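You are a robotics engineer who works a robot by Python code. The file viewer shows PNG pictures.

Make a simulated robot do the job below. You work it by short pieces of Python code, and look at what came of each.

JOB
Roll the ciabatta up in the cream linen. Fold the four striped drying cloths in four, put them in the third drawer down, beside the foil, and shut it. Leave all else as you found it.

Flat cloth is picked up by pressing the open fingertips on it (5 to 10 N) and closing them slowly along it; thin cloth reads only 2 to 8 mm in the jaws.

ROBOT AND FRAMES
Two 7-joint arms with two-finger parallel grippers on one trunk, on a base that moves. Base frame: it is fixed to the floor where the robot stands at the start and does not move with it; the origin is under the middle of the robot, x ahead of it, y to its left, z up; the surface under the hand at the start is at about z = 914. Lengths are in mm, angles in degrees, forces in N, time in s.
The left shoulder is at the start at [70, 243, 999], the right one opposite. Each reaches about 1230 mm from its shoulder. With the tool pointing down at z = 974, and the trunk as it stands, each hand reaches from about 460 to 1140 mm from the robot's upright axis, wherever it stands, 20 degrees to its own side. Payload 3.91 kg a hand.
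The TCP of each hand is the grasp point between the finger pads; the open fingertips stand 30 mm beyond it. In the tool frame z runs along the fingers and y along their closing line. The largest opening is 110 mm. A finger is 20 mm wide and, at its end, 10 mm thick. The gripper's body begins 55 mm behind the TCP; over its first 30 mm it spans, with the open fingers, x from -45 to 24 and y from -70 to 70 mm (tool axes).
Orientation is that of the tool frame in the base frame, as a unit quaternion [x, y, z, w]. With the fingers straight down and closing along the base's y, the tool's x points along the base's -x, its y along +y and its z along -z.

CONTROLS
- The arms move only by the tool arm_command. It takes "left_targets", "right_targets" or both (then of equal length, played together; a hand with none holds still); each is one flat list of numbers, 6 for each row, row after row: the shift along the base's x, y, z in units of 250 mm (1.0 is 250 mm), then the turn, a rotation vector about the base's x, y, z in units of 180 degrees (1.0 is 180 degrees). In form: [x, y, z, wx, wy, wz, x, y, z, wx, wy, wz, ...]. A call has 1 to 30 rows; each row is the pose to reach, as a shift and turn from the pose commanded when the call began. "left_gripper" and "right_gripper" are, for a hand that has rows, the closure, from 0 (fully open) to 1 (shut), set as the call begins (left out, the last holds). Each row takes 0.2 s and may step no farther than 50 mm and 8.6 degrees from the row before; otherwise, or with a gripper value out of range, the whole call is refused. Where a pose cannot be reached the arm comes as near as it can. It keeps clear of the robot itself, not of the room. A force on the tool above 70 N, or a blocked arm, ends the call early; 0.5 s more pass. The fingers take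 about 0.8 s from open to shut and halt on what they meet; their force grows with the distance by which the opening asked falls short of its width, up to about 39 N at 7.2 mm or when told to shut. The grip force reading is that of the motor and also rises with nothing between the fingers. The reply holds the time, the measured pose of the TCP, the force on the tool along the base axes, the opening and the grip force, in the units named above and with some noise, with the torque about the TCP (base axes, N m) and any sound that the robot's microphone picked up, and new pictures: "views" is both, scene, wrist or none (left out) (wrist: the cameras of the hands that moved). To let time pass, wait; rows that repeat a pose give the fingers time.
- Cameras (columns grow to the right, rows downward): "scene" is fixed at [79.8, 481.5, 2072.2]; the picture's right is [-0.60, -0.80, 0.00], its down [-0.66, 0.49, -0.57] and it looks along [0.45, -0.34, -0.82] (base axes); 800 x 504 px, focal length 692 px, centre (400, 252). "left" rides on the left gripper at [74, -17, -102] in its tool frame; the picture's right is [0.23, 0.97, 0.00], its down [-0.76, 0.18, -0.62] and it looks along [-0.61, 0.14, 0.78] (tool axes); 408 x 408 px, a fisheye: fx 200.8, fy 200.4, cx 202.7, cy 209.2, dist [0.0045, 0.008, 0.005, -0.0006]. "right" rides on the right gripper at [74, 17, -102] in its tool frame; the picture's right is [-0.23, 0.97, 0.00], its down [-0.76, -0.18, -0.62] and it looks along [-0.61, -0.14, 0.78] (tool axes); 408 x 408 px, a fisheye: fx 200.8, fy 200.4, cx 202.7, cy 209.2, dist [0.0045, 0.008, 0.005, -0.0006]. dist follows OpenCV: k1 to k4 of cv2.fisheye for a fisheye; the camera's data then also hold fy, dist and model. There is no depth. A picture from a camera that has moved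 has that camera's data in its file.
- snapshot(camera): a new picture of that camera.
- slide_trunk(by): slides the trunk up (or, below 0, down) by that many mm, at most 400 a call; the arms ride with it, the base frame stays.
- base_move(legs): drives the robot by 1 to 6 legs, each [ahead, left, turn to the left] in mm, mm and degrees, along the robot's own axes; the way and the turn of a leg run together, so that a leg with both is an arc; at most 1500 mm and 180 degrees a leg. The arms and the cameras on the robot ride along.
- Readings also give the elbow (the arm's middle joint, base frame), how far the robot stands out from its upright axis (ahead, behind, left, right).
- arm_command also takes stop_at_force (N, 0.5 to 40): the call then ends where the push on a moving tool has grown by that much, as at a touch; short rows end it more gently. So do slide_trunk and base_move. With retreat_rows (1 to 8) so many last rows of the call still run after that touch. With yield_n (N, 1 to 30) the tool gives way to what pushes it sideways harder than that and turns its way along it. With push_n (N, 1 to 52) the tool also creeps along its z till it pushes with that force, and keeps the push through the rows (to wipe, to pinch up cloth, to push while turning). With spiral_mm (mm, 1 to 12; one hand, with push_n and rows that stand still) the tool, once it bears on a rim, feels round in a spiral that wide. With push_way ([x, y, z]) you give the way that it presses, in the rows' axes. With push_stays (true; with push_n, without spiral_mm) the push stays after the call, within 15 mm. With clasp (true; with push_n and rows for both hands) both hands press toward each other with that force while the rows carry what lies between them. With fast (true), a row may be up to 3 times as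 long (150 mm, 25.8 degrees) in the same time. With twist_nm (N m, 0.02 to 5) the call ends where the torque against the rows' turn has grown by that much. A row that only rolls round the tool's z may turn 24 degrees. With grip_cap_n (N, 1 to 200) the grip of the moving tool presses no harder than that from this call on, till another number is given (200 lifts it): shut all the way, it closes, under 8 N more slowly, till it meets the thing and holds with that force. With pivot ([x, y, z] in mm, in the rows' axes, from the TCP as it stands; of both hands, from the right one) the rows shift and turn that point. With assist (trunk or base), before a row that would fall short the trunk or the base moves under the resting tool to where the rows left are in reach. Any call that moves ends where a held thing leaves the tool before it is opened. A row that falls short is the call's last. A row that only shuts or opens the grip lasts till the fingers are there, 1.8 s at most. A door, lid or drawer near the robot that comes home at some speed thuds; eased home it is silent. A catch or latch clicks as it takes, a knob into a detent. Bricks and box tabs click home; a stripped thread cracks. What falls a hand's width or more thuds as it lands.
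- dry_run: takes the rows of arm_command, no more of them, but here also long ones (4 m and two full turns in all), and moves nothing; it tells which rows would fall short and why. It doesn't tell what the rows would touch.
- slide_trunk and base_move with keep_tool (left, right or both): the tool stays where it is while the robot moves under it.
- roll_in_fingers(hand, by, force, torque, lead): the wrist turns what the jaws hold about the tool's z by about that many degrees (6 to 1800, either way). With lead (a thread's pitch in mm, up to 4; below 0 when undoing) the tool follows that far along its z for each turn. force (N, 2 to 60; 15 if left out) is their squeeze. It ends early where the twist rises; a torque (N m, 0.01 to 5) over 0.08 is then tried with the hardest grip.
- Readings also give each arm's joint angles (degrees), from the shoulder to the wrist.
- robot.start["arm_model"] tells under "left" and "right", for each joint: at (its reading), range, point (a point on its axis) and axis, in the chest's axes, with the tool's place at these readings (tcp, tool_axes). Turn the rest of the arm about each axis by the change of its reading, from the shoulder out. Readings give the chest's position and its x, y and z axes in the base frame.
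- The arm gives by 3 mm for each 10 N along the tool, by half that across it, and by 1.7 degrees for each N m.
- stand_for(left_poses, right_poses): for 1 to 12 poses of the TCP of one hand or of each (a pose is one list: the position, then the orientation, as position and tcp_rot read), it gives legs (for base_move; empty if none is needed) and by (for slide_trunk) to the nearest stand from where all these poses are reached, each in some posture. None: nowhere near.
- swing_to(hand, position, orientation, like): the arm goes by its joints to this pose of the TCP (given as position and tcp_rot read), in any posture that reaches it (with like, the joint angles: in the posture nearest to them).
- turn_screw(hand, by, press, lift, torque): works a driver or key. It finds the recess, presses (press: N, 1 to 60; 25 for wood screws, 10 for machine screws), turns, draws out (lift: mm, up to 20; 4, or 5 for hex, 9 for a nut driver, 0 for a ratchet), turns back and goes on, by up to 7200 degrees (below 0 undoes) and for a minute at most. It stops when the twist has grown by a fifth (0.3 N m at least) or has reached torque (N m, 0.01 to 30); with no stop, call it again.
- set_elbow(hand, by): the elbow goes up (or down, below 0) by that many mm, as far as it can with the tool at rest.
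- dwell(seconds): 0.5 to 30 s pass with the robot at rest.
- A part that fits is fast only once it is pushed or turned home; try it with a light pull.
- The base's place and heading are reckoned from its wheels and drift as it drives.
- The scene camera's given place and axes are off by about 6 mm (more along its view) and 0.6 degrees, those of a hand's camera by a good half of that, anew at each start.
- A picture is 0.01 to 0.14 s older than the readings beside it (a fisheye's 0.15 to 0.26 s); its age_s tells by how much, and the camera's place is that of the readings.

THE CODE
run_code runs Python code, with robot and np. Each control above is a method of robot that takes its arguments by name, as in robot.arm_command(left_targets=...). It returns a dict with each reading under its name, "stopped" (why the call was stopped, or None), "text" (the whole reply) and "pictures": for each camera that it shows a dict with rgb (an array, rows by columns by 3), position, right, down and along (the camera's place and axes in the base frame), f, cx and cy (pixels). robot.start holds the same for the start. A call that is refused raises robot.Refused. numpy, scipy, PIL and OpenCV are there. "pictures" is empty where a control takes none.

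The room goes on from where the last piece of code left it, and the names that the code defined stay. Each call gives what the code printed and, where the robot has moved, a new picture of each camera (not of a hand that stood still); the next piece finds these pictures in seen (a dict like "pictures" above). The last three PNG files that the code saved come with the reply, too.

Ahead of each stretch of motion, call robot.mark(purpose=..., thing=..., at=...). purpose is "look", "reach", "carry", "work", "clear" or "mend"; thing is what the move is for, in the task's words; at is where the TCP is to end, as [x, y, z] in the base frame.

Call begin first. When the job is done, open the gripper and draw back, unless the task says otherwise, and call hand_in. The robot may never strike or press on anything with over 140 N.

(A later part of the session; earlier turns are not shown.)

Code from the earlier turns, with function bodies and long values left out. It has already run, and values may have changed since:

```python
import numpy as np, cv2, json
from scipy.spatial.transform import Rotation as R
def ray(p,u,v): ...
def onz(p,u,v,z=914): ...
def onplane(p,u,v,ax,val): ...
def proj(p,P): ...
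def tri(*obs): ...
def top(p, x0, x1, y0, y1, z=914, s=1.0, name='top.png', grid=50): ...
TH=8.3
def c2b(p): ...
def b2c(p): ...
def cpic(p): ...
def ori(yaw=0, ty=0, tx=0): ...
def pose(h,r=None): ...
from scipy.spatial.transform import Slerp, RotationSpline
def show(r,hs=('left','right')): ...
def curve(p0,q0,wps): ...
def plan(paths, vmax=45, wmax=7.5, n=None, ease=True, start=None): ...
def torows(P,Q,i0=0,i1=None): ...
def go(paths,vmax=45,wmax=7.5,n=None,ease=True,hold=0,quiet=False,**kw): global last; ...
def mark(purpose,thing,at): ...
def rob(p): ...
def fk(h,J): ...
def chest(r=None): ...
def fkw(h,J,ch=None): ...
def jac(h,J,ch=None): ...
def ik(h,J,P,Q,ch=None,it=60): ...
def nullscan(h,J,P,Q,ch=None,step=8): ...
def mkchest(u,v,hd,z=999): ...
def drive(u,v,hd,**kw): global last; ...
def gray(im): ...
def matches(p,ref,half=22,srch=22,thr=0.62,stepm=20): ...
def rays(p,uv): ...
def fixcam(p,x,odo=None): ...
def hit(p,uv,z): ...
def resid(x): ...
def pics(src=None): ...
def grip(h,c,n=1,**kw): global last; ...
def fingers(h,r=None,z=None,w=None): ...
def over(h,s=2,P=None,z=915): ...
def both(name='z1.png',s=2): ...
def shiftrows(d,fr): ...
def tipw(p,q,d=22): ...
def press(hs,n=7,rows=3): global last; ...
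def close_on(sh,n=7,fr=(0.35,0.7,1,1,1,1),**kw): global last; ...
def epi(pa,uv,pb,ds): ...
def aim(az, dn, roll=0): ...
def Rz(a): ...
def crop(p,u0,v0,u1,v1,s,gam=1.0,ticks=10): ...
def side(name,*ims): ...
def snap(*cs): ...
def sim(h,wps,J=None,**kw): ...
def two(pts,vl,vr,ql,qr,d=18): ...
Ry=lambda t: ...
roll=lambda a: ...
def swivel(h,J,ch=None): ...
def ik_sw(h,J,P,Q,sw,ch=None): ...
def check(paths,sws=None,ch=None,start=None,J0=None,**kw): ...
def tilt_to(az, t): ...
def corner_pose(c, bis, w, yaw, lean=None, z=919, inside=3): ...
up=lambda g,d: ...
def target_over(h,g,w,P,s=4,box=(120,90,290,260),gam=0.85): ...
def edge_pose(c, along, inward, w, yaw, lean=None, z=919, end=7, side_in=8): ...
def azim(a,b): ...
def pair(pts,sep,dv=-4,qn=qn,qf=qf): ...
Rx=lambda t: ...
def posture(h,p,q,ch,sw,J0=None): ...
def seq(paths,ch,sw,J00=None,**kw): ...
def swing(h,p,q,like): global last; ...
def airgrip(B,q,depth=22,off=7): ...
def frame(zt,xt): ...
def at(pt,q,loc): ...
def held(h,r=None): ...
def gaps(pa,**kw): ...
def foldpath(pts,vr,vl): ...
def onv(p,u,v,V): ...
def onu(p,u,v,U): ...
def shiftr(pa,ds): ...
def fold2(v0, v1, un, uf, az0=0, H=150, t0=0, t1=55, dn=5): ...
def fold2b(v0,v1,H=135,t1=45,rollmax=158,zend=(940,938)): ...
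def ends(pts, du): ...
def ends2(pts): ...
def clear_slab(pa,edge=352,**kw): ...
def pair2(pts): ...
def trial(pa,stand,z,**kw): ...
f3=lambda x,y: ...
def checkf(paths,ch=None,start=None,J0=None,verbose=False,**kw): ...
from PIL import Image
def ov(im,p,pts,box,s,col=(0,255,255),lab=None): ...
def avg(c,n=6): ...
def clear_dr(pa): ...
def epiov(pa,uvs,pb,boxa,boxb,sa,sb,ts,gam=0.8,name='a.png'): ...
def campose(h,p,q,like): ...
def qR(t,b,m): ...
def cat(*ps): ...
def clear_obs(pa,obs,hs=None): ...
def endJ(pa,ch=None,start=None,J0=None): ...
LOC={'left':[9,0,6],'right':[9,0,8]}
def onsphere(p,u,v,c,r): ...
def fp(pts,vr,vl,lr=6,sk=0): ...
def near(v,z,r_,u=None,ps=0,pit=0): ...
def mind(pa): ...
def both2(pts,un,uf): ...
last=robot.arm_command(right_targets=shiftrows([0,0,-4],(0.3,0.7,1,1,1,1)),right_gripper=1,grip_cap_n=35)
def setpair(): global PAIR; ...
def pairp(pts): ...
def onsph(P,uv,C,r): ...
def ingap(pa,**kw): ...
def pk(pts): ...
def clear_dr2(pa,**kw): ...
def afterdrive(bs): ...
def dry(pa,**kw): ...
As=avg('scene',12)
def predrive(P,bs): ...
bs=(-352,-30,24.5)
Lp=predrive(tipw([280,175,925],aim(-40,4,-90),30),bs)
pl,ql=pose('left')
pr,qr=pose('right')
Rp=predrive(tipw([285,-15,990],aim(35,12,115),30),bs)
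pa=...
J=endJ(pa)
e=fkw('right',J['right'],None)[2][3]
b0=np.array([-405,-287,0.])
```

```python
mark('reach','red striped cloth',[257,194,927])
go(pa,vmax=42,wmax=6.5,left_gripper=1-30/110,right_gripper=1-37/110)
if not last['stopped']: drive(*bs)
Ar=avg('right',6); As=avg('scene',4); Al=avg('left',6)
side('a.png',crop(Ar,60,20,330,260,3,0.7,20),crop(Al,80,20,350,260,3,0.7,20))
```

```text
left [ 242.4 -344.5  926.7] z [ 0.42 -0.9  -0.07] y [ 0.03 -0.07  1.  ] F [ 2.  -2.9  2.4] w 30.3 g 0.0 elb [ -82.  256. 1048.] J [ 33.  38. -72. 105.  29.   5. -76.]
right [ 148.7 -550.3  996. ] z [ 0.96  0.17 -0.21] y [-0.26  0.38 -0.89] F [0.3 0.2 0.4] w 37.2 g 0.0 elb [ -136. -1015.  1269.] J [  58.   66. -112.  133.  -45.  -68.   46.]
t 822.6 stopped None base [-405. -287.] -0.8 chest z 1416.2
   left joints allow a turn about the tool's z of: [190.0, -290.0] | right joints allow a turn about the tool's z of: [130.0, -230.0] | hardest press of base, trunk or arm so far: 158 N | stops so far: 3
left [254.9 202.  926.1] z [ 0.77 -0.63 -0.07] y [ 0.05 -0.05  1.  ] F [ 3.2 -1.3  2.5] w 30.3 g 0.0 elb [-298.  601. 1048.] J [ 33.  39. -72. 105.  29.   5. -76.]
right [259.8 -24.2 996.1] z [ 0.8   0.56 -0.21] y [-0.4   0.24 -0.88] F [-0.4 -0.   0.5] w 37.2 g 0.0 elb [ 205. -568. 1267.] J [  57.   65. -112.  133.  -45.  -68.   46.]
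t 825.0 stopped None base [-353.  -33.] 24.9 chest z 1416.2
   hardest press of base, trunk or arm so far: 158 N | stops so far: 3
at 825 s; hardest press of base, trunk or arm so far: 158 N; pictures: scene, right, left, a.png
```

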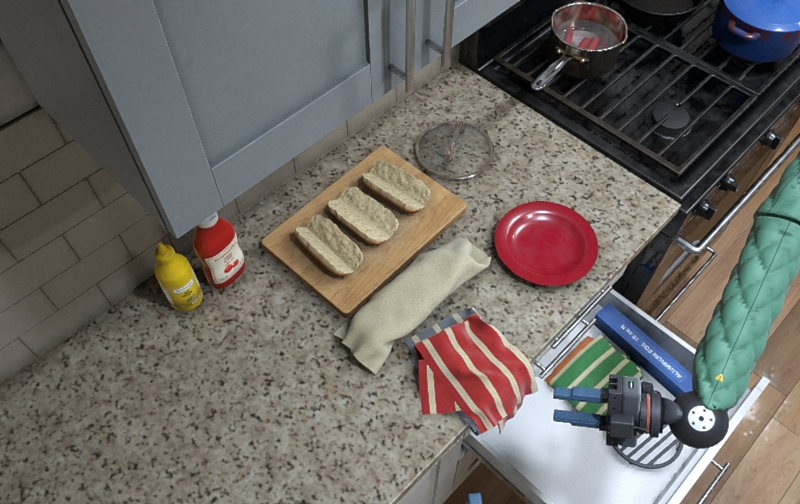

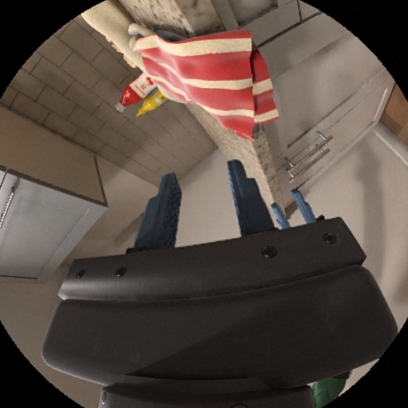

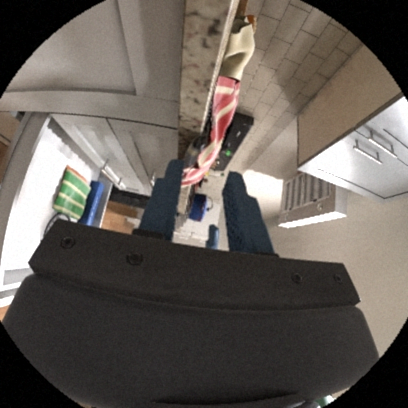

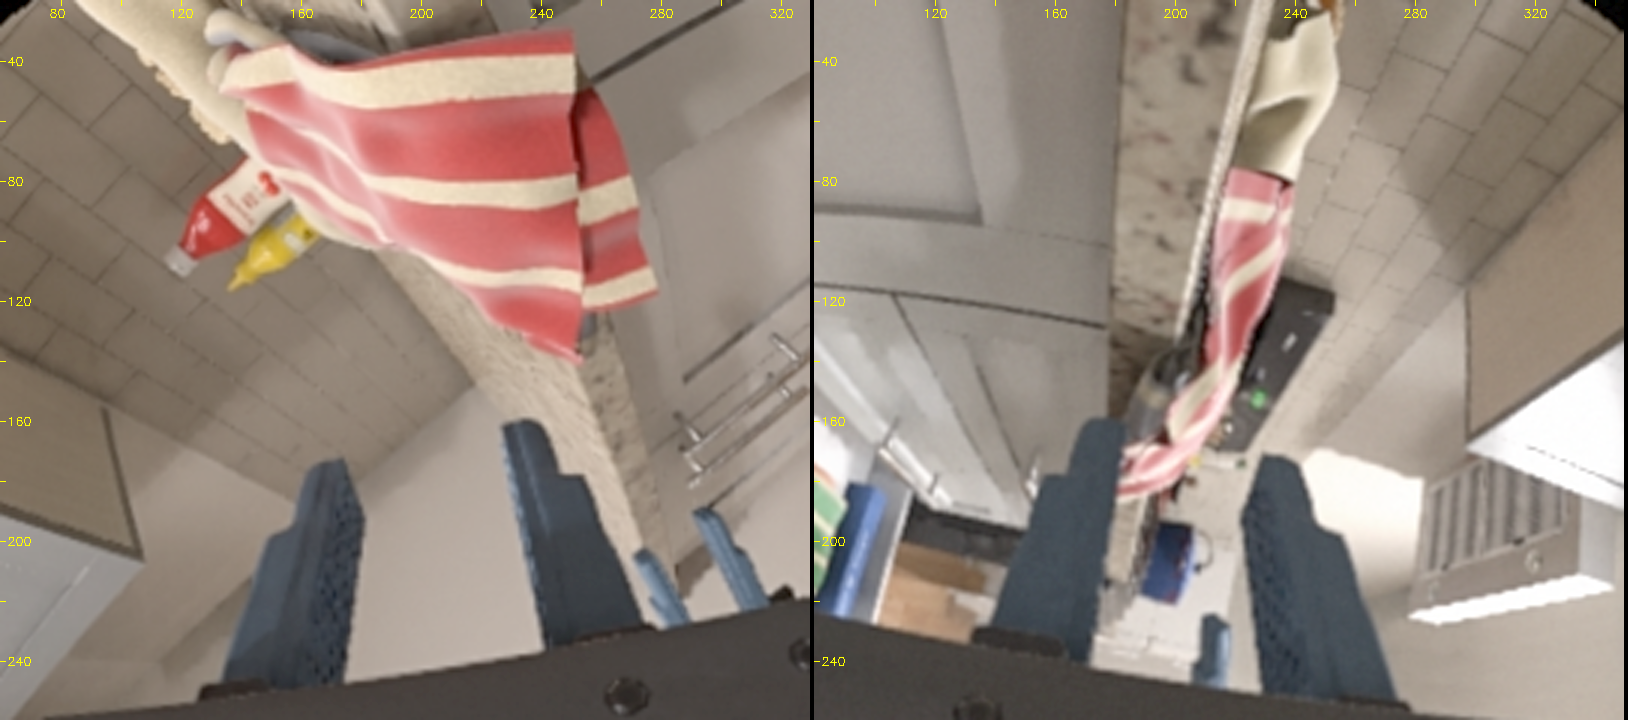

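```python
print('C1',tri((Ar,253,140),(As,481,433)),'C2',tri((Ar,278,118),(As,499,433)))
Al=avg('left',12); Ar=avg('right',10)
epiov(Ar,[(253,140),(278,118),(257,125),(253,122)],Al,(200,60,300,160),(165,115,245,205),8,10,list(range(150,261,10)),gam=0.6)
pl,ql=pose('left'); print(np.round(Al['position']))
print('slab edge',onz(Al,214,70),onz(Al,203,125),onz(Ar,268,160),onz(Ar,280,195))
```

```text
C1 (array([338.9,  84.1, 919.9]), [2.0, 2.0]) C2 (array([321.7,  50.8, 887.8]), [2.3, 2.3])
(253, 140) [(150, [279, -11, 942]), (170, [289, 5, 938]), (190, [299, 22, 934]), (210, [309, 39, 930]), (230, [319, 56, 926]), (250, [330, 72, 922])]
(278, 118) [(150, [276, -18, 918]), (170, [286, -2, 911]), (190, [296, 14, 904]), (210, [306, 30, 897]), (230, [316, 46, 890]), (250, [326, 61, 883])]
(257, 125) [(150, [283, -17, 933]), (170, [294, -1, 928]), (190, [305, 15, 923]), (210, [316, 31, 917]), (230, [326, 47, 912]), (250, [337, 63, 907])]
(253, 122) [(150, [286, -19, 934]), (170, [297, -3, 929]), (190, [309, 13, 924]), (210, [320, 29, 919]), (230, [331, 45, 914]), (250, [342, 60, 909])]
[224. 318. 920.]
slab edge [370.7 204.8 914. ] [423.4  48.4 914. ] [322.5 130.1 914. ] [309.1 279.2 914. ]
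at 825 s; hardest press of base, trunk or arm so far: 158 N; pictures: a.png
```

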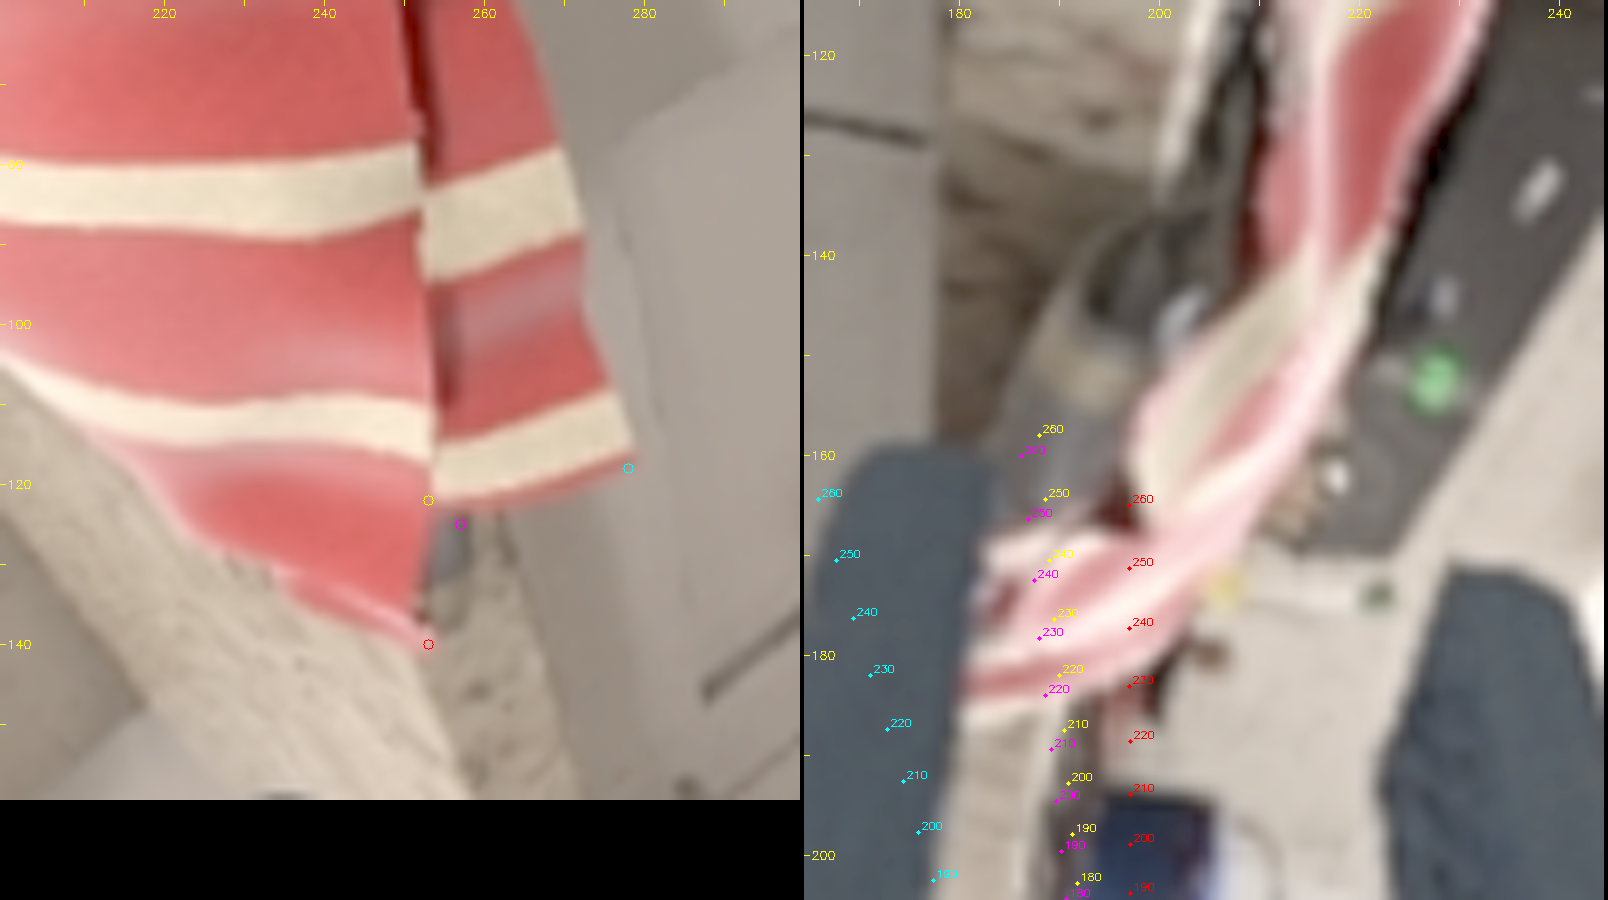

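```python
print('stripe end',tri((Ar,272,89),(As,513,417)),tri((Ar,275,108),(As,503,425)))
q=aim(-60,0,-195); B=np.array([322,51,888.])
g=airgrip(B,q,22,7)
pre=(g[0]-q.apply([0,0,75]),q)
pl,ql=pose('left')
pa={'left':[tipw([272,150,910],aim(-50,2,-140),30),pre,g]}
checkf(pa,verbose=True); clear_slab(pa,edge=364); mind({'left':pa['left'],'right':[pose('right')]*3}); dry(pa)
lift={'left':[at([345,60,1000],aim(-55,25,-195),LOC['left']),at([400,70,1180],aim(-40,55,-150),LOC['left']),at([425,110,1330],aim(-20,50,-70),LOC['left']),at([425,200,1420],aim(-5,20,-15),LOC['left']),at([420,320,1430],aim(0,0,0),LOC['left'])]}
checkf(lift,start={'left':g},J0=endJ(pa),verbose=True)
```

```text
stripe end (array([324.9,   9.1, 884.9]), [1.2, 1.2]) (array([325.5,  35.2, 887.6]), [3.4, 3.4])
left free end [  65.   19. -117.   87.   58.   34.   20.] min [  33.   19. -120.   87.   29.    6.  -76.] max [ 67.  39. -73. 104.  58.  37.  21.] elb [ -28.  544. 1185.] ['sing']
[[  33   38  -73  104   29    6  -76 -292  602 1051  108  322  940]
 [  41   39  -83  103   38   10  -63 -258  622 1084  116  323  935]
 [  50   37  -96  100   46   19  -42 -206  633 1126  127  320  923]
 [  58   34 -107   98   51   25  -19 -154  632 1164  142  315  913]
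 [  65   29 -116   94   54   33    7  -97  612 1195  167  305  901]
 [  66   21 -118   88   57   35   21  -39  559 1191  213  244  895]]
left body clearance to the slab 6
hand to hand 78
every row is in reach
left free end [ 111.   35. -115.  115.   -4.  -51.  -67.] min [  63.   15. -117.   87.   -4.  -52.  -67.] max [116.  35. -94. 115.  76.  34.  20.] elb [-116.  656. 1569.] ['sing']
[[  65   19 -117   87   58   34   20  -28  544 1185  225  223  895]
 [  69   24 -106   98   69    3   11  -43  582 1222  238  213 1033]
 [  73   23  -96  103   67  -27   10  -24  583 1265  274  189 1183]
 [  87   18  -99  102   73  -42    1   27  558 1389  309  153 1307]
 [  96   15 -101  102   76  -49  -14   41  538 1470  317  130 1383]
 [ 102   15 -102  102   76  -50  -33   33  535 1523  313  131 1433]
 [ 107   17 -104  104   74  -49  -52   16  540 1567  305  142 1470]
 [ 113   18 -107  107   62  -49  -59   -6  544 1609  278  149 1491]
 [ 116   21 -111  111   43  -49  -64  -36  563 1633  251  177 1493]
 [ 115   27 -113  115   20  -50  -67  -70  604 1615  232  234 1464]
 [ 111   35 -115  115   -4  -51  -67 -116  656 1569  224  320 1421]]
at 825 s; hardest press of base, trunk or arm so far: 158 N; pictures: scene
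```

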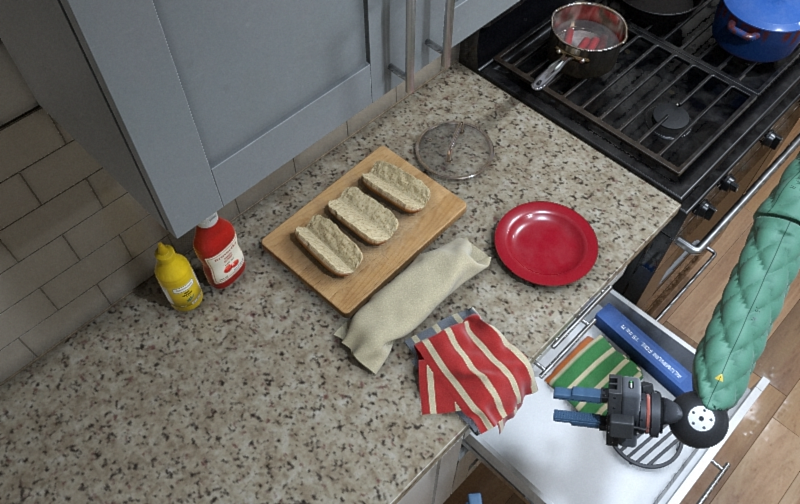

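```python
q=aim(-54,0,-192); g=airgrip(B,q,22,7)
pre=(g[0]-q.apply([0,0,72]),q)
pa={'left':[tipw([275,140,912],aim(-47,2,-140),30),pre]}
checkf(pa); clear_slab({'left':pa['left']+[g]},edge=364)
mark('reach','red striped cloth, corner',pre[0])
go(pa,vmax=25,wmax=7.5,hold=1,left_gripper=1-28/110)
Ar=avg('right',6); Al=avg('left',10)
side('a.png',crop(Ar,200,50,340,190,6,0.7),crop(Al,130,70,290,240,6,0.6))
```

```text
left free end [  61.   28. -112.   94.   59.   30.   10.] min [  33.   28. -112.   94.   29.    6.  -76.] max [ 61.  38. -73. 104.  59.  30.  10.] elb [-102.  597. 1164.] ['sing']
left body clearance to the slab 15
left [276.  116.  894.5] z [ 0.59 -0.81 -0.  ] y [ 0.79  0.57 -0.21] F [ 3.3 -1.7  2.9] w 27.2 g 0.1 elb [-109.  601. 1163.] J [  60.   29. -111.   95.   59.   29.    9.]
t 829.0 stopped None base [-353.  -33.] 24.9 chest z 1416.7
   left joints allow a turn about the tool's z of: [280.0, -170.0] | hardest press of base, trunk or arm so far: 158 N | stops so far: 3
at 829 s; hardest press of base, trunk or arm so far: 158 N; pictures: scene, left, a.png
```

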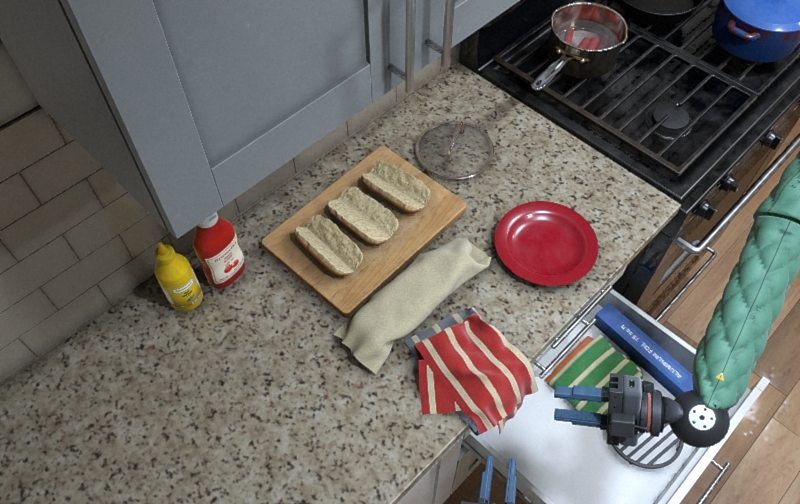

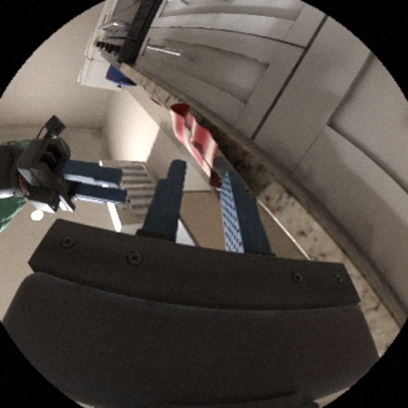

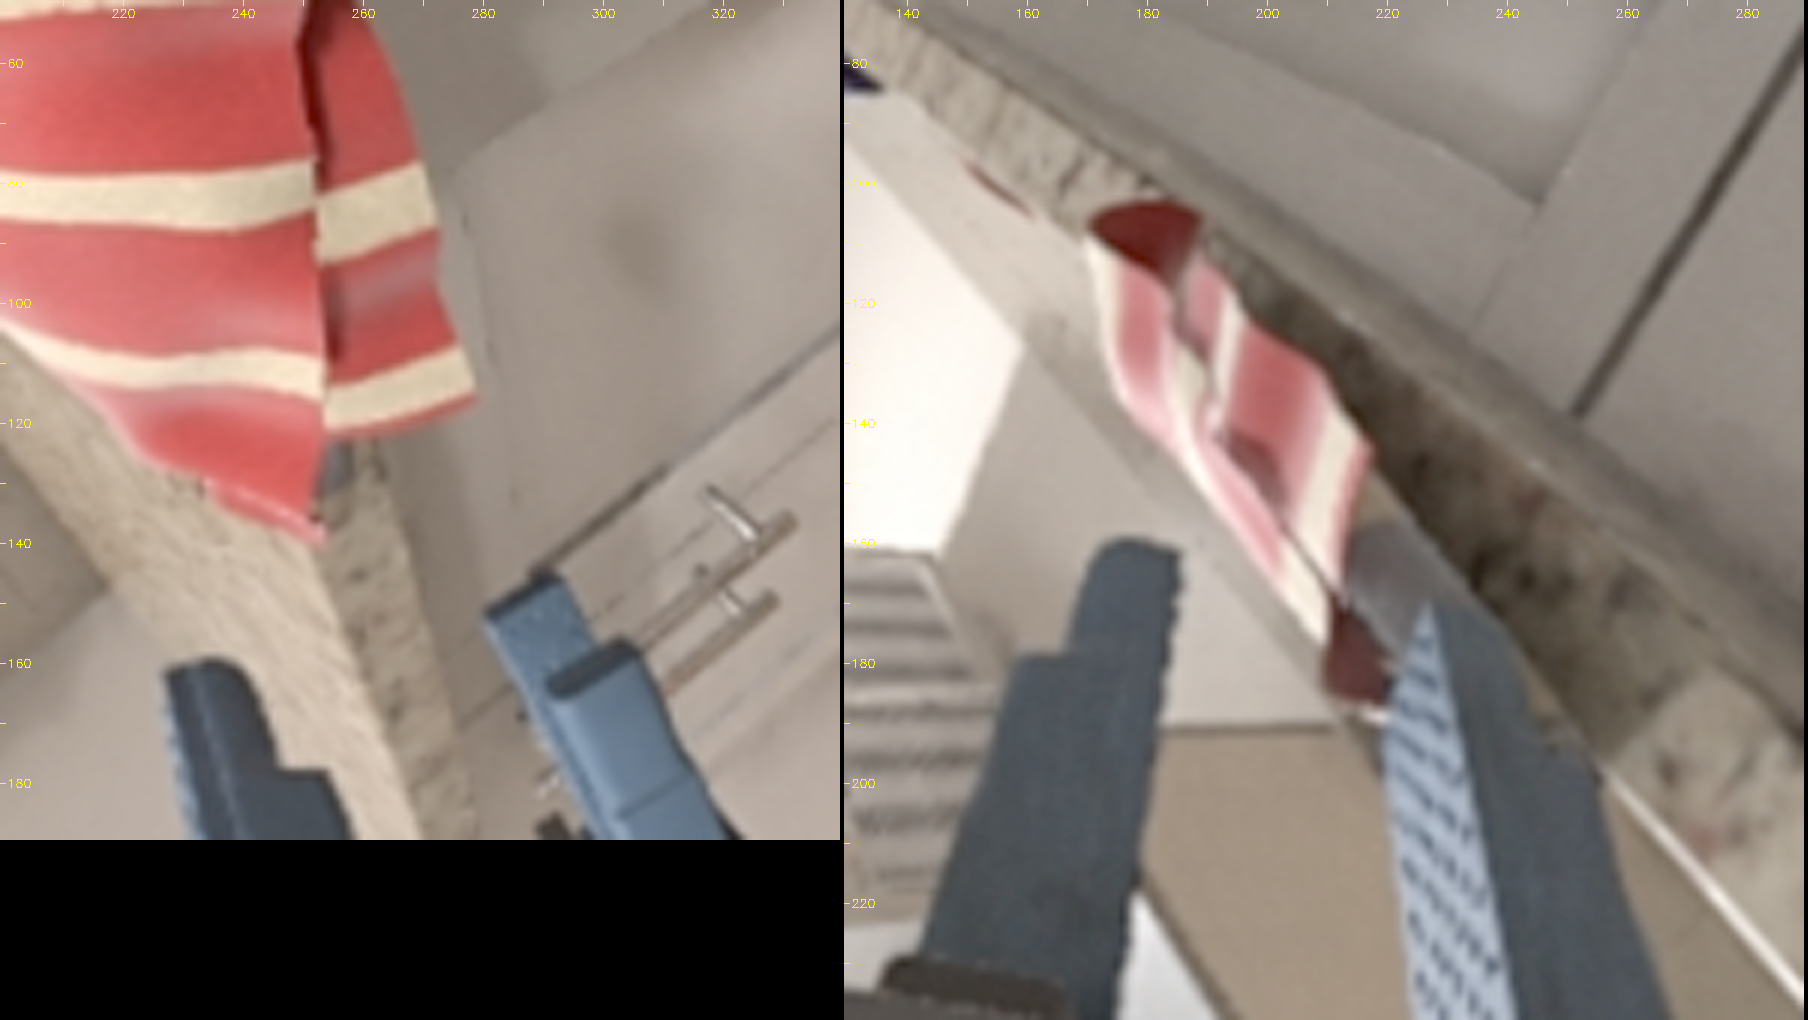

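```python
B,_=tri((Al,217.5,144),(Ar,278.5,116.5)); print('C2',B,_)
print('stripe',tri((Al,210.5,133),(Ar,275.5,108)),'stripe2',tri((Al,196,122),(Ar,272,89)))
print('long edge',tri((Al,212.5,165),(Ar,254,122.5)),'C1',tri((Al,212,186),(Ar,253,140)))
print('blue low',[np.round(ray(Al,224,157)[0]+t*ray(Al,224,157)[1]) for t in(180,195,210)],[np.round(onu(Al,224,157,U)) for U in(340,350,360)],[np.round(onu(Al,217,147,U)) for U in(340,350,360)])
print('slab lower edge',[onz(Al,*uv,886) for uv in((240,133),(280,168))],'upper',[onz(Al,*uv,914) for uv in((256,199),(280,226))])
pl,ql=pose('left'); pr,qr=pose('right')
print('left tips seen from right', np.round(proj(Ar,[pl+ql.apply([0,y,30]) for y in(18.6,-18.6)]),1))
```

```text
C2 [328.5  61.5 879.7] [0.3, 0.3]
stripe (array([330.6,  46. , 878.4]), [2.2, 2.2]) stripe2 (array([332.1,  17.2, 878.3]), [0.6, 0.6])
long edge (array([341.3,  57.9, 906.6]), [1.8, 1.8]) C1 (array([334.2,  75.8, 919.2]), [1.9, 1.9])
blue low [array([332.,  73., 886.]), array([343.,  64., 890.]), array([354.,  55., 895.])] [array([340.,  66., 889.]), array([350.,  58., 893.]), array([360.,  50., 898.])] [array([340.,  52., 887.]), array([350.,  44., 891.]), array([360.,  35., 895.])]
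slab lower edge [array([449.3, -16.4, 886. ]), array([439.3,  76.5, 886. ])] upper [array([378.3, 101. , 914. ]), array([377.1, 139.9, 914. ])]
left tips seen from right [[285.7 148.3]
 [296.7 159.9]]
at 829 s; hardest press of base, trunk or arm so far: 158 N; pictures: none, as the robot has not moved
```

```python
q=aim(-60,0,-203); g=at(B,q,[8,5,7]); print(np.round(q.as_matrix(),2))
print('+u finger tip',np.round(g[0]+q.apply([[-10,12,30],[-10,22,30],[10,22,30],[-10,26,10]])))
pa={'left':[(g[0]-q.apply([0,0,30]),q),g]}
checkf(pa); clear_slab(pa,edge=372)
mark('reach','red striped cloth, corner',g[0])
go(pa,vmax=14,wmax=5,hold=2,left_gripper=1-24/110)
Ar=avg('right',6); Al=avg('left',8)
side('a.png',crop(Ar,200,50,340,190,6,0.7),crop(Al,130,90,290,250,6,0.6))
```

```text
[[-0.34  0.8   0.5 ]
 [-0.2   0.46 -0.87]
 [-0.92 -0.39  0.  ]]
+u finger tip [[352.  48. 894.]
 [360.  53. 890.]
 [353.  49. 871.]
 [353.  72. 888.]]
left free end [  66.   19. -118.   86.   57.   35.   29.] min [  61.   19. -118.   86.   57.   30.   10.] max [  66.   28. -111.   94.   59.   36.   30.] elb [ -26.  542. 1188.] []
left body clearance to the slab 5
left [323.2  66.6 889.4] z [ 0.5  -0.87 -0.  ] y [ 0.8   0.46 -0.39] F [ 3.1 -1.9  2.8] w 24.1 g 0.2 elb [ -32.  548. 1188.] J [  66.   20. -117.   87.   58.   34.   28.]
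t 830.8 stopped None base [-353.  -33.] 24.9 chest z 1416.1
   left joints allow a turn about the tool's z of: [280.0, -150.0] | hardest press of base, trunk or arm so far: 158 N | stops so far: 3
at 831 s; hardest press of base, trunk or arm so far: 158 N; pictures: scene, left, a.png
```

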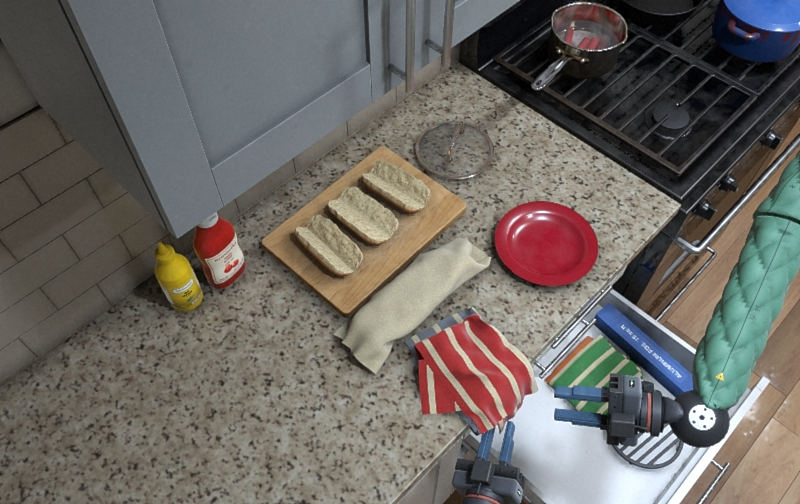

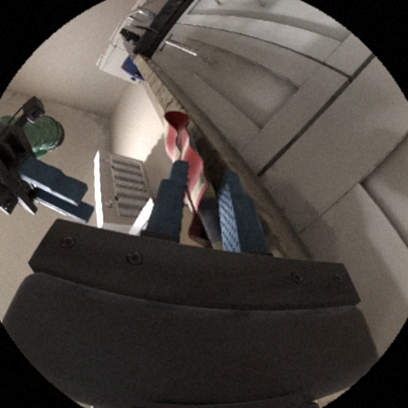

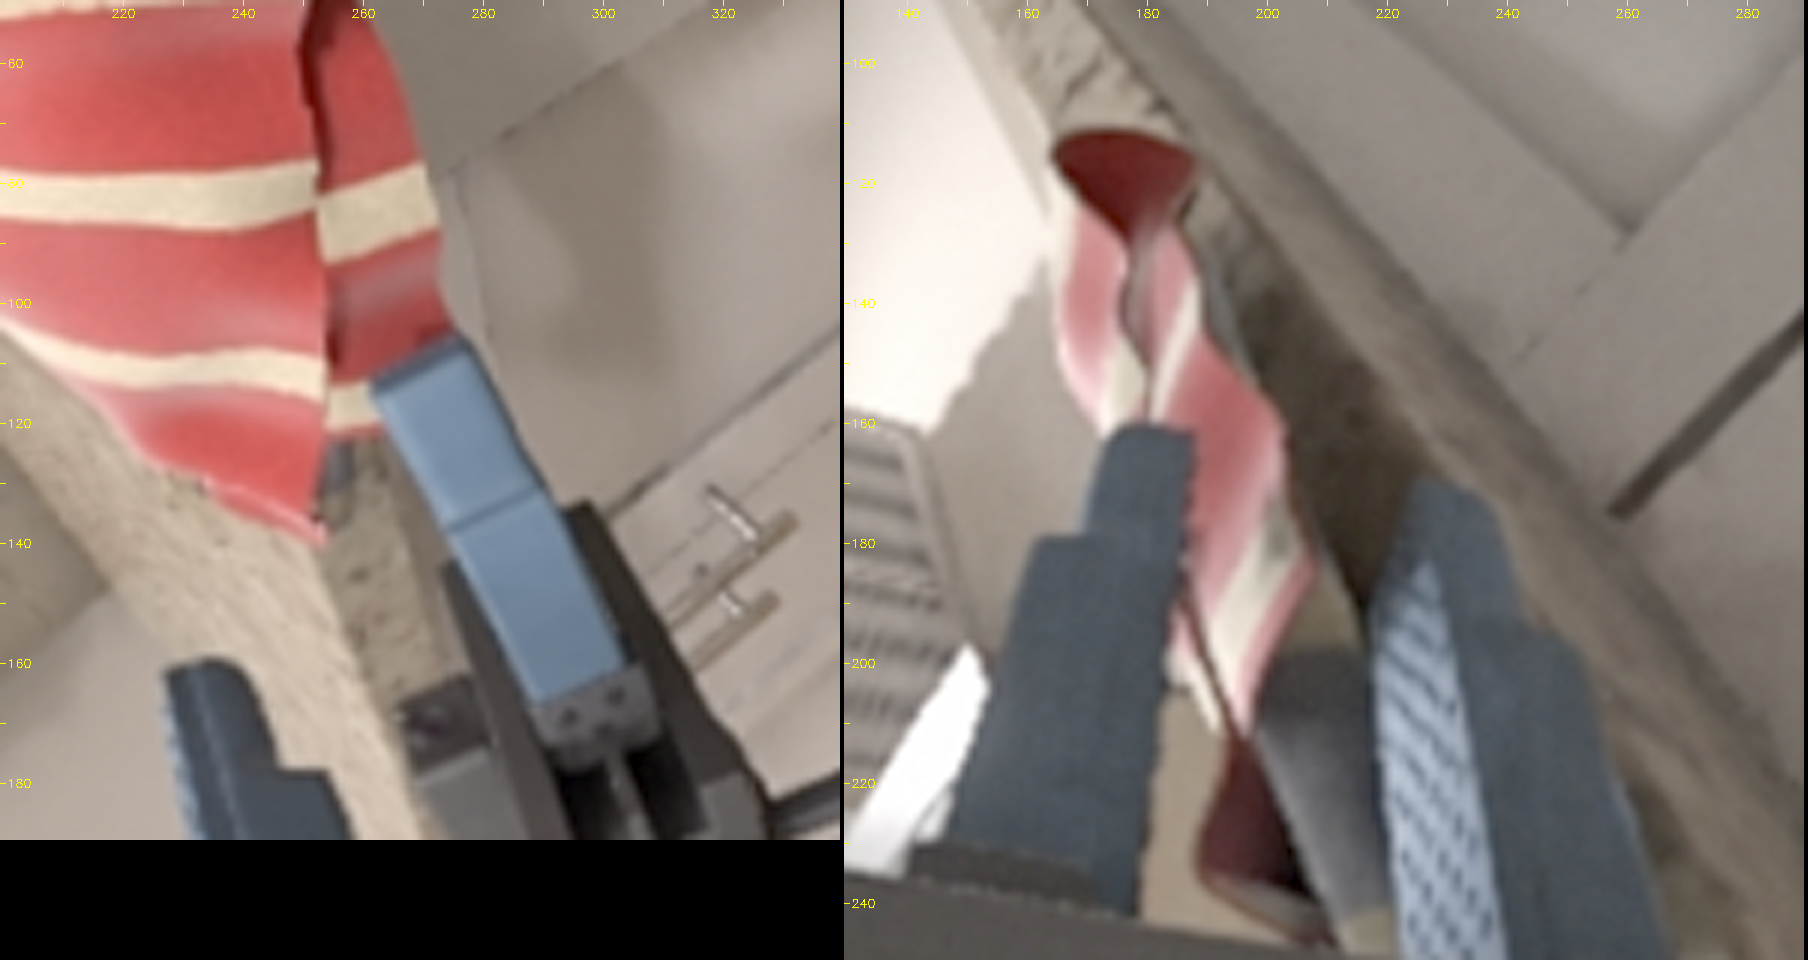

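```python
pl,ql=pose('left')
go({'left':[(pl+ql.apply([0,-1,3]),ql)]},n=1,hold=5,left_gripper=1,grip_cap_n=200)
Al=avg('left',6); Ar=avg('right',4)
side('a.png',crop(Ar,200,50,340,190,5,0.7),crop(Al,130,90,290,250,5,0.6))
```

```text
left [324.4  63.6 889.9] z [ 0.5  -0.87 -0.  ] y [ 0.8   0.46 -0.39] F [ 3.2 -1.6  2.9] w 2.0 g 39.0 elb [ -31.  547. 1187.] J [  66.   19. -117.   87.   58.   34.   28.]
t 832.1 stopped None base [-353.  -33.] 24.9 chest z 1416.1
   left joints allow a turn about the tool's z of: [280.0, -150.0] | hardest press of base, trunk or arm so far: 158 N | stops so far: 3
at 832 s; hardest press of base, trunk or arm so far: 158 N; pictures: scene, left, a.png
```

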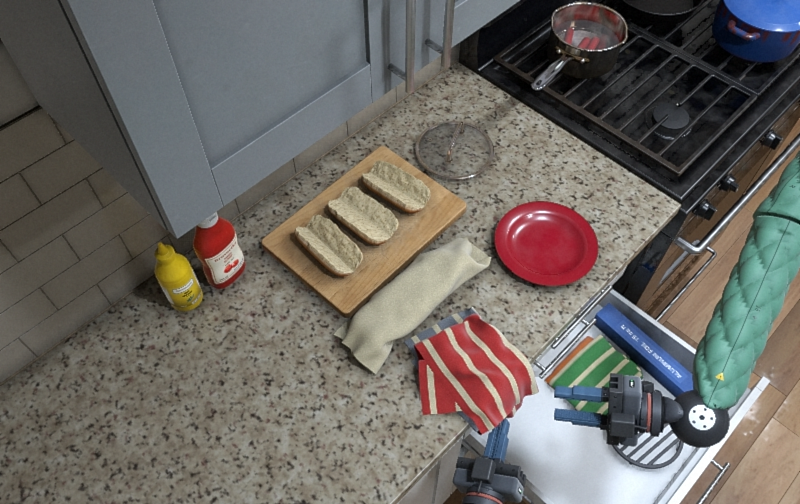

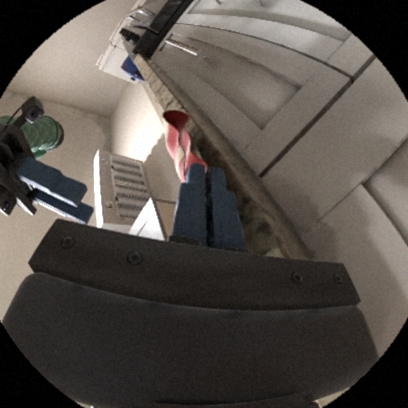

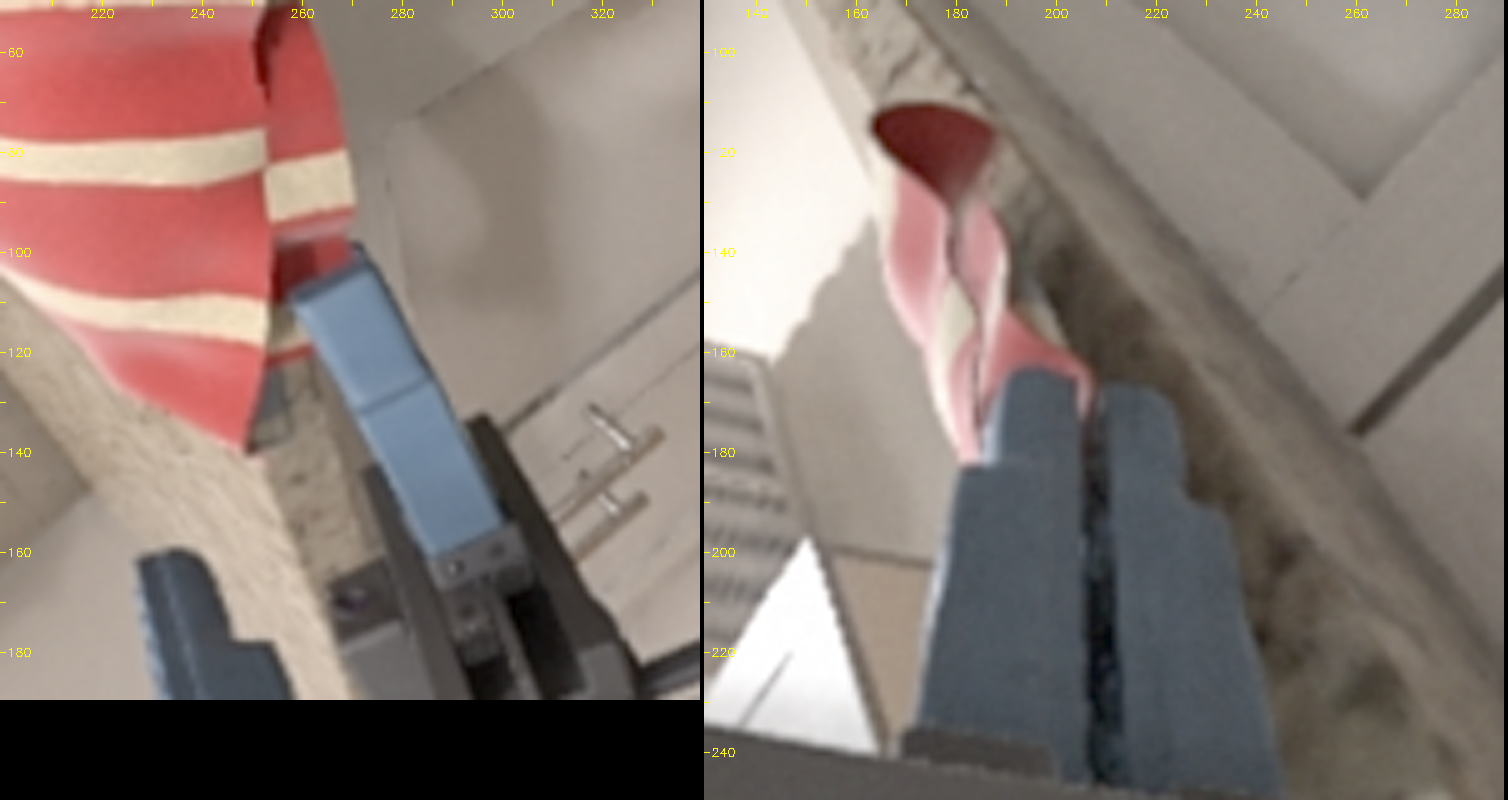

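```python
Lc=LOC['left']; print(np.round(held('left')))
L=[at([306,62,905],aim(-58,8,-202),Lc),at([312,58,985],aim(-56,28,-198),Lc),at([385,55,1150],aim(-45,55,-160),Lc),at([425,65,1310],aim(-28,55,-90),Lc),at([430,110,1440],aim(-12,35,-30),Lc),at([428,220,1450],aim(-4,12,-6),Lc),at([420,310,1445],aim(0,0,0),Lc)]
pr,qr=pose('right')
Rr=[(pr+[-6,-6,0],qr),(pr+[-16,-16,4],qr),tipw([262,-22,1002],aim(34,10,122),30),tipw([250,10,1015],aim(32,8,135),30),tipw([240,80,1030],aim(30,5,155),30),tipw([235,150,1040],aim(27,2,170),30),tipw([235,205,1045],aim(25,0,180),30)]
pa={'left':L,'right':Rr}
checkf(pa); mind(pa); clear_slab(pa,edge=372); dry(pa)
```

```text
[324.  57. 882.]
left free end [ 107.   36. -109.  115.   -1.  -52.  -73.] min [  60.   14. -118.   86.   -1.  -54.  -77.] max [115.  36. -92. 115.  79.  35.  29.] elb [-115.  663. 1544.] ['sing']
right free end [ 45.  36. -93. 125. -46. -91.  92.] min [  45.   36. -112.  125.  -48.  -91.   46.] max [ 57.  67. -93. 136. -44. -68.  92.] elb [ 233. -346. 1090.] []
hand to hand 83
left body clearance to the slab 14
right body clearance to the slab 116
left hand would fall short: row 26, 27, 28 (row 26: the arm would meet the robot's body; short by 2.0 mm and 16.0 degrees; another posture of the arm reaches the last pose; with assist the robot looks for a place from which the rows are in reach)
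at 832 s; hardest press of base, trunk or arm so far: 158 N; pictures: scene
```

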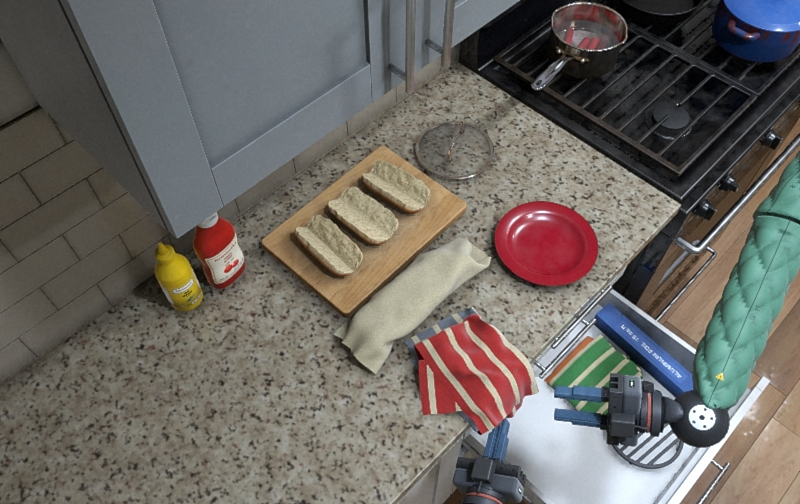

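```python
pa1={'left':L[:5],'right':Rr[:5]}
mark('carry','red striped cloth',L[4][0])
go(pa1,vmax=36,wmax=7.5)
As=avg('scene',2)
```

```text
left [ 419.6  108.2 1437.3] z [ 0.8  -0.17 -0.58] y [ 0.1  -0.91  0.41] F [ 1.8 -0.5  1.1] w 1.9 g 39.2 elb [ -25.  545. 1640.] J [ 116.   19. -104.  109.   59.  -49.  -77.]
right [ 213.7   66.4 1032.7] z [ 0.86  0.5  -0.09] y [-0.48  0.77 -0.42] F [ 0.5 -0.2  0.5] w 37.2 g 0.0 elb [ 225. -479. 1174.] J [  49.   52. -101.  135.  -47.  -85.   75.]
t 838.0 stopped None base [-353.  -33.] 24.9 chest z 1416.7
   left joints allow a turn about the tool's z of: [180.0, -310.0] | right joints allow a turn about the tool's z of: [190.0, -270.0] | hardest press of base, trunk or arm so far: 158 N | stops so far: 3
at 839 s; hardest press of base, trunk or arm so far: 158 N; pictures: scene, right, left
```

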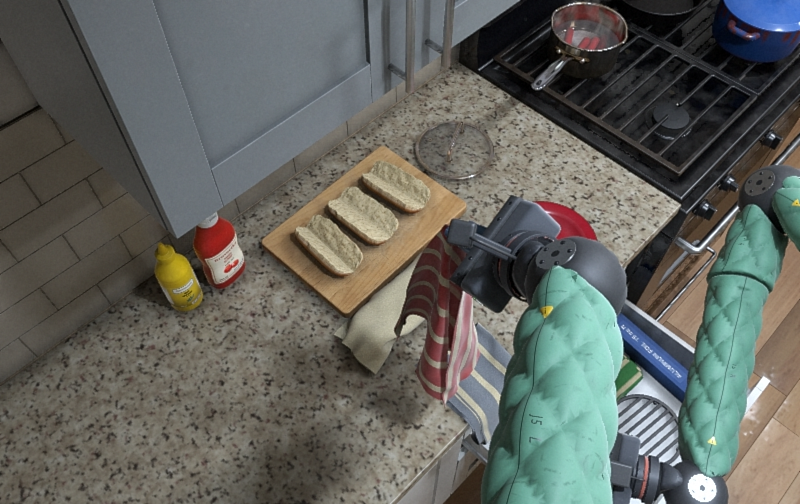

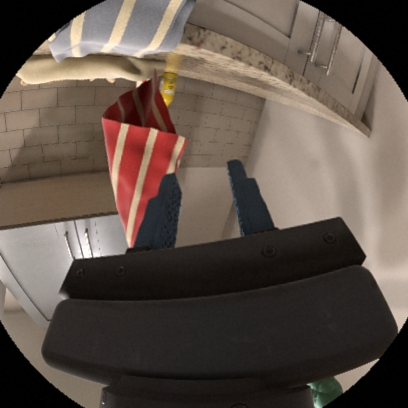

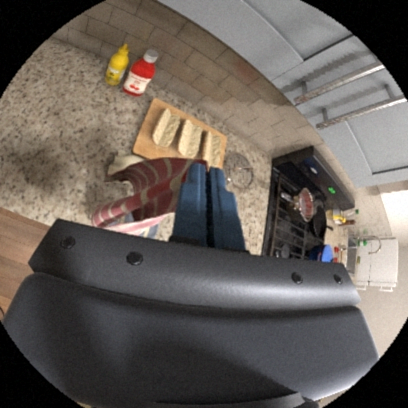

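```python
last=robot.set_elbow(hand='left',by=-420); show(last,['left'])
pa2={'left':[at([428,200,1445],aim(-4,12,-6),Lc),at([420,290,1440],aim(0,0,0),Lc)],'right':Rr[5:]}
checkf(pa2); dry(pa2)
```

```text
Traceback (most recent call last):
  File "code342", line 2, in <module>
    last=robot.set_elbow(hand='left',by=-420); show(last,['left'])
Refused: -420 is not a number from -400 to 400
at 839 s; hardest press of base, trunk or arm so far: 158 N; pictures: none, as the robot has not moved
```

```python
last=robot.set_elbow(hand='left',by=-400); show(last,['left'])
pa2={'left':[at([428,200,1445],aim(-4,12,-6),Lc),at([420,290,1440],aim(0,0,0),Lc)],'right':Rr[5:]}
checkf(pa2); dry(pa2)
```

```text
left [ 419.9  107.6 1437.5] z [ 0.8  -0.17 -0.58] y [ 0.1  -0.91  0.41] F [ 2.  -0.5  1.2] w 1.9 g 39.0 elb [  50.  475. 1244.] J [  69.    8.  -51.  109.   38.  -88. -112.]
t 845.3 stopped None base [-353.  -33.] 24.9 chest z 1416.8
   hardest press of base, trunk or arm so far: 158 N | stops so far: 3
left free end [  62.   29.  -55.  116.    6.  -56. -125.] min [  62.    8.  -56.  108.    6.  -87. -125.] max [  68.   29.  -51.  116.   38.  -56. -113.] elb [ -88.  610. 1205.] []
right free end [ 45.  36. -93. 125. -46. -91.  92.] min [  45.   36. -102.  125.  -46.  -91.   76.] max [ 49.  52. -93. 134. -46. -84.  92.] elb [ 234. -345. 1089.] []
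every row is in reach
at 845 s; hardest press of base, trunk or arm so far: 158 N; pictures: scene
```

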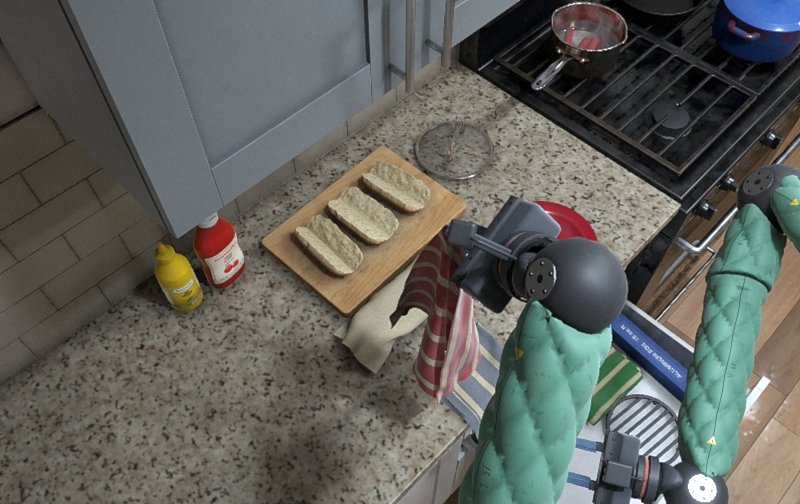

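```python
mark('carry','red striped cloth',pa2['left'][-1][0])
go(pa2,vmax=28,wmax=6,hold=3)
robot.dwell(seconds=1.5)
Ar=avg('right',8); As=avg('scene',4); Al=avg('left',3)
side('a.png',crop(Ar,110,40,320,260,4,0.6,20),crop(As,270,300,450,504,4,0.7))
```

```text
left [ 413.8  289.5 1431.1] z [ 1. -0. -0.] y [-0. -1.  0.] F [ 2.2 -1.6  1.2] w 1.9 g 38.8 elb [ -89.  611. 1207.] J [  62.   28.  -55.  117.    6.  -57. -125.]
right [ 207.8  192.  1044.6] z [ 0.91  0.42 -0.  ] y [-0.42  0.91 -0.  ] F [0.1 0.2 0.3] w 37.2 g 0.1 elb [ 228. -350. 1090.] J [ 45.  36. -93. 126. -47. -92.  92.]
t 848.8 stopped None base [-353.  -33.] 24.9 chest z 1415.9
   left joints allow a turn about the tool's z of: [140.0, -130.0] | right joints allow a turn about the tool's z of: [130.0, -300.0] | hardest press of base, trunk or arm so far: 158 N | stops so far: 3
at 853 s; hardest press of base, trunk or arm so far: 158 N; pictures: scene, right, left, a.png
```

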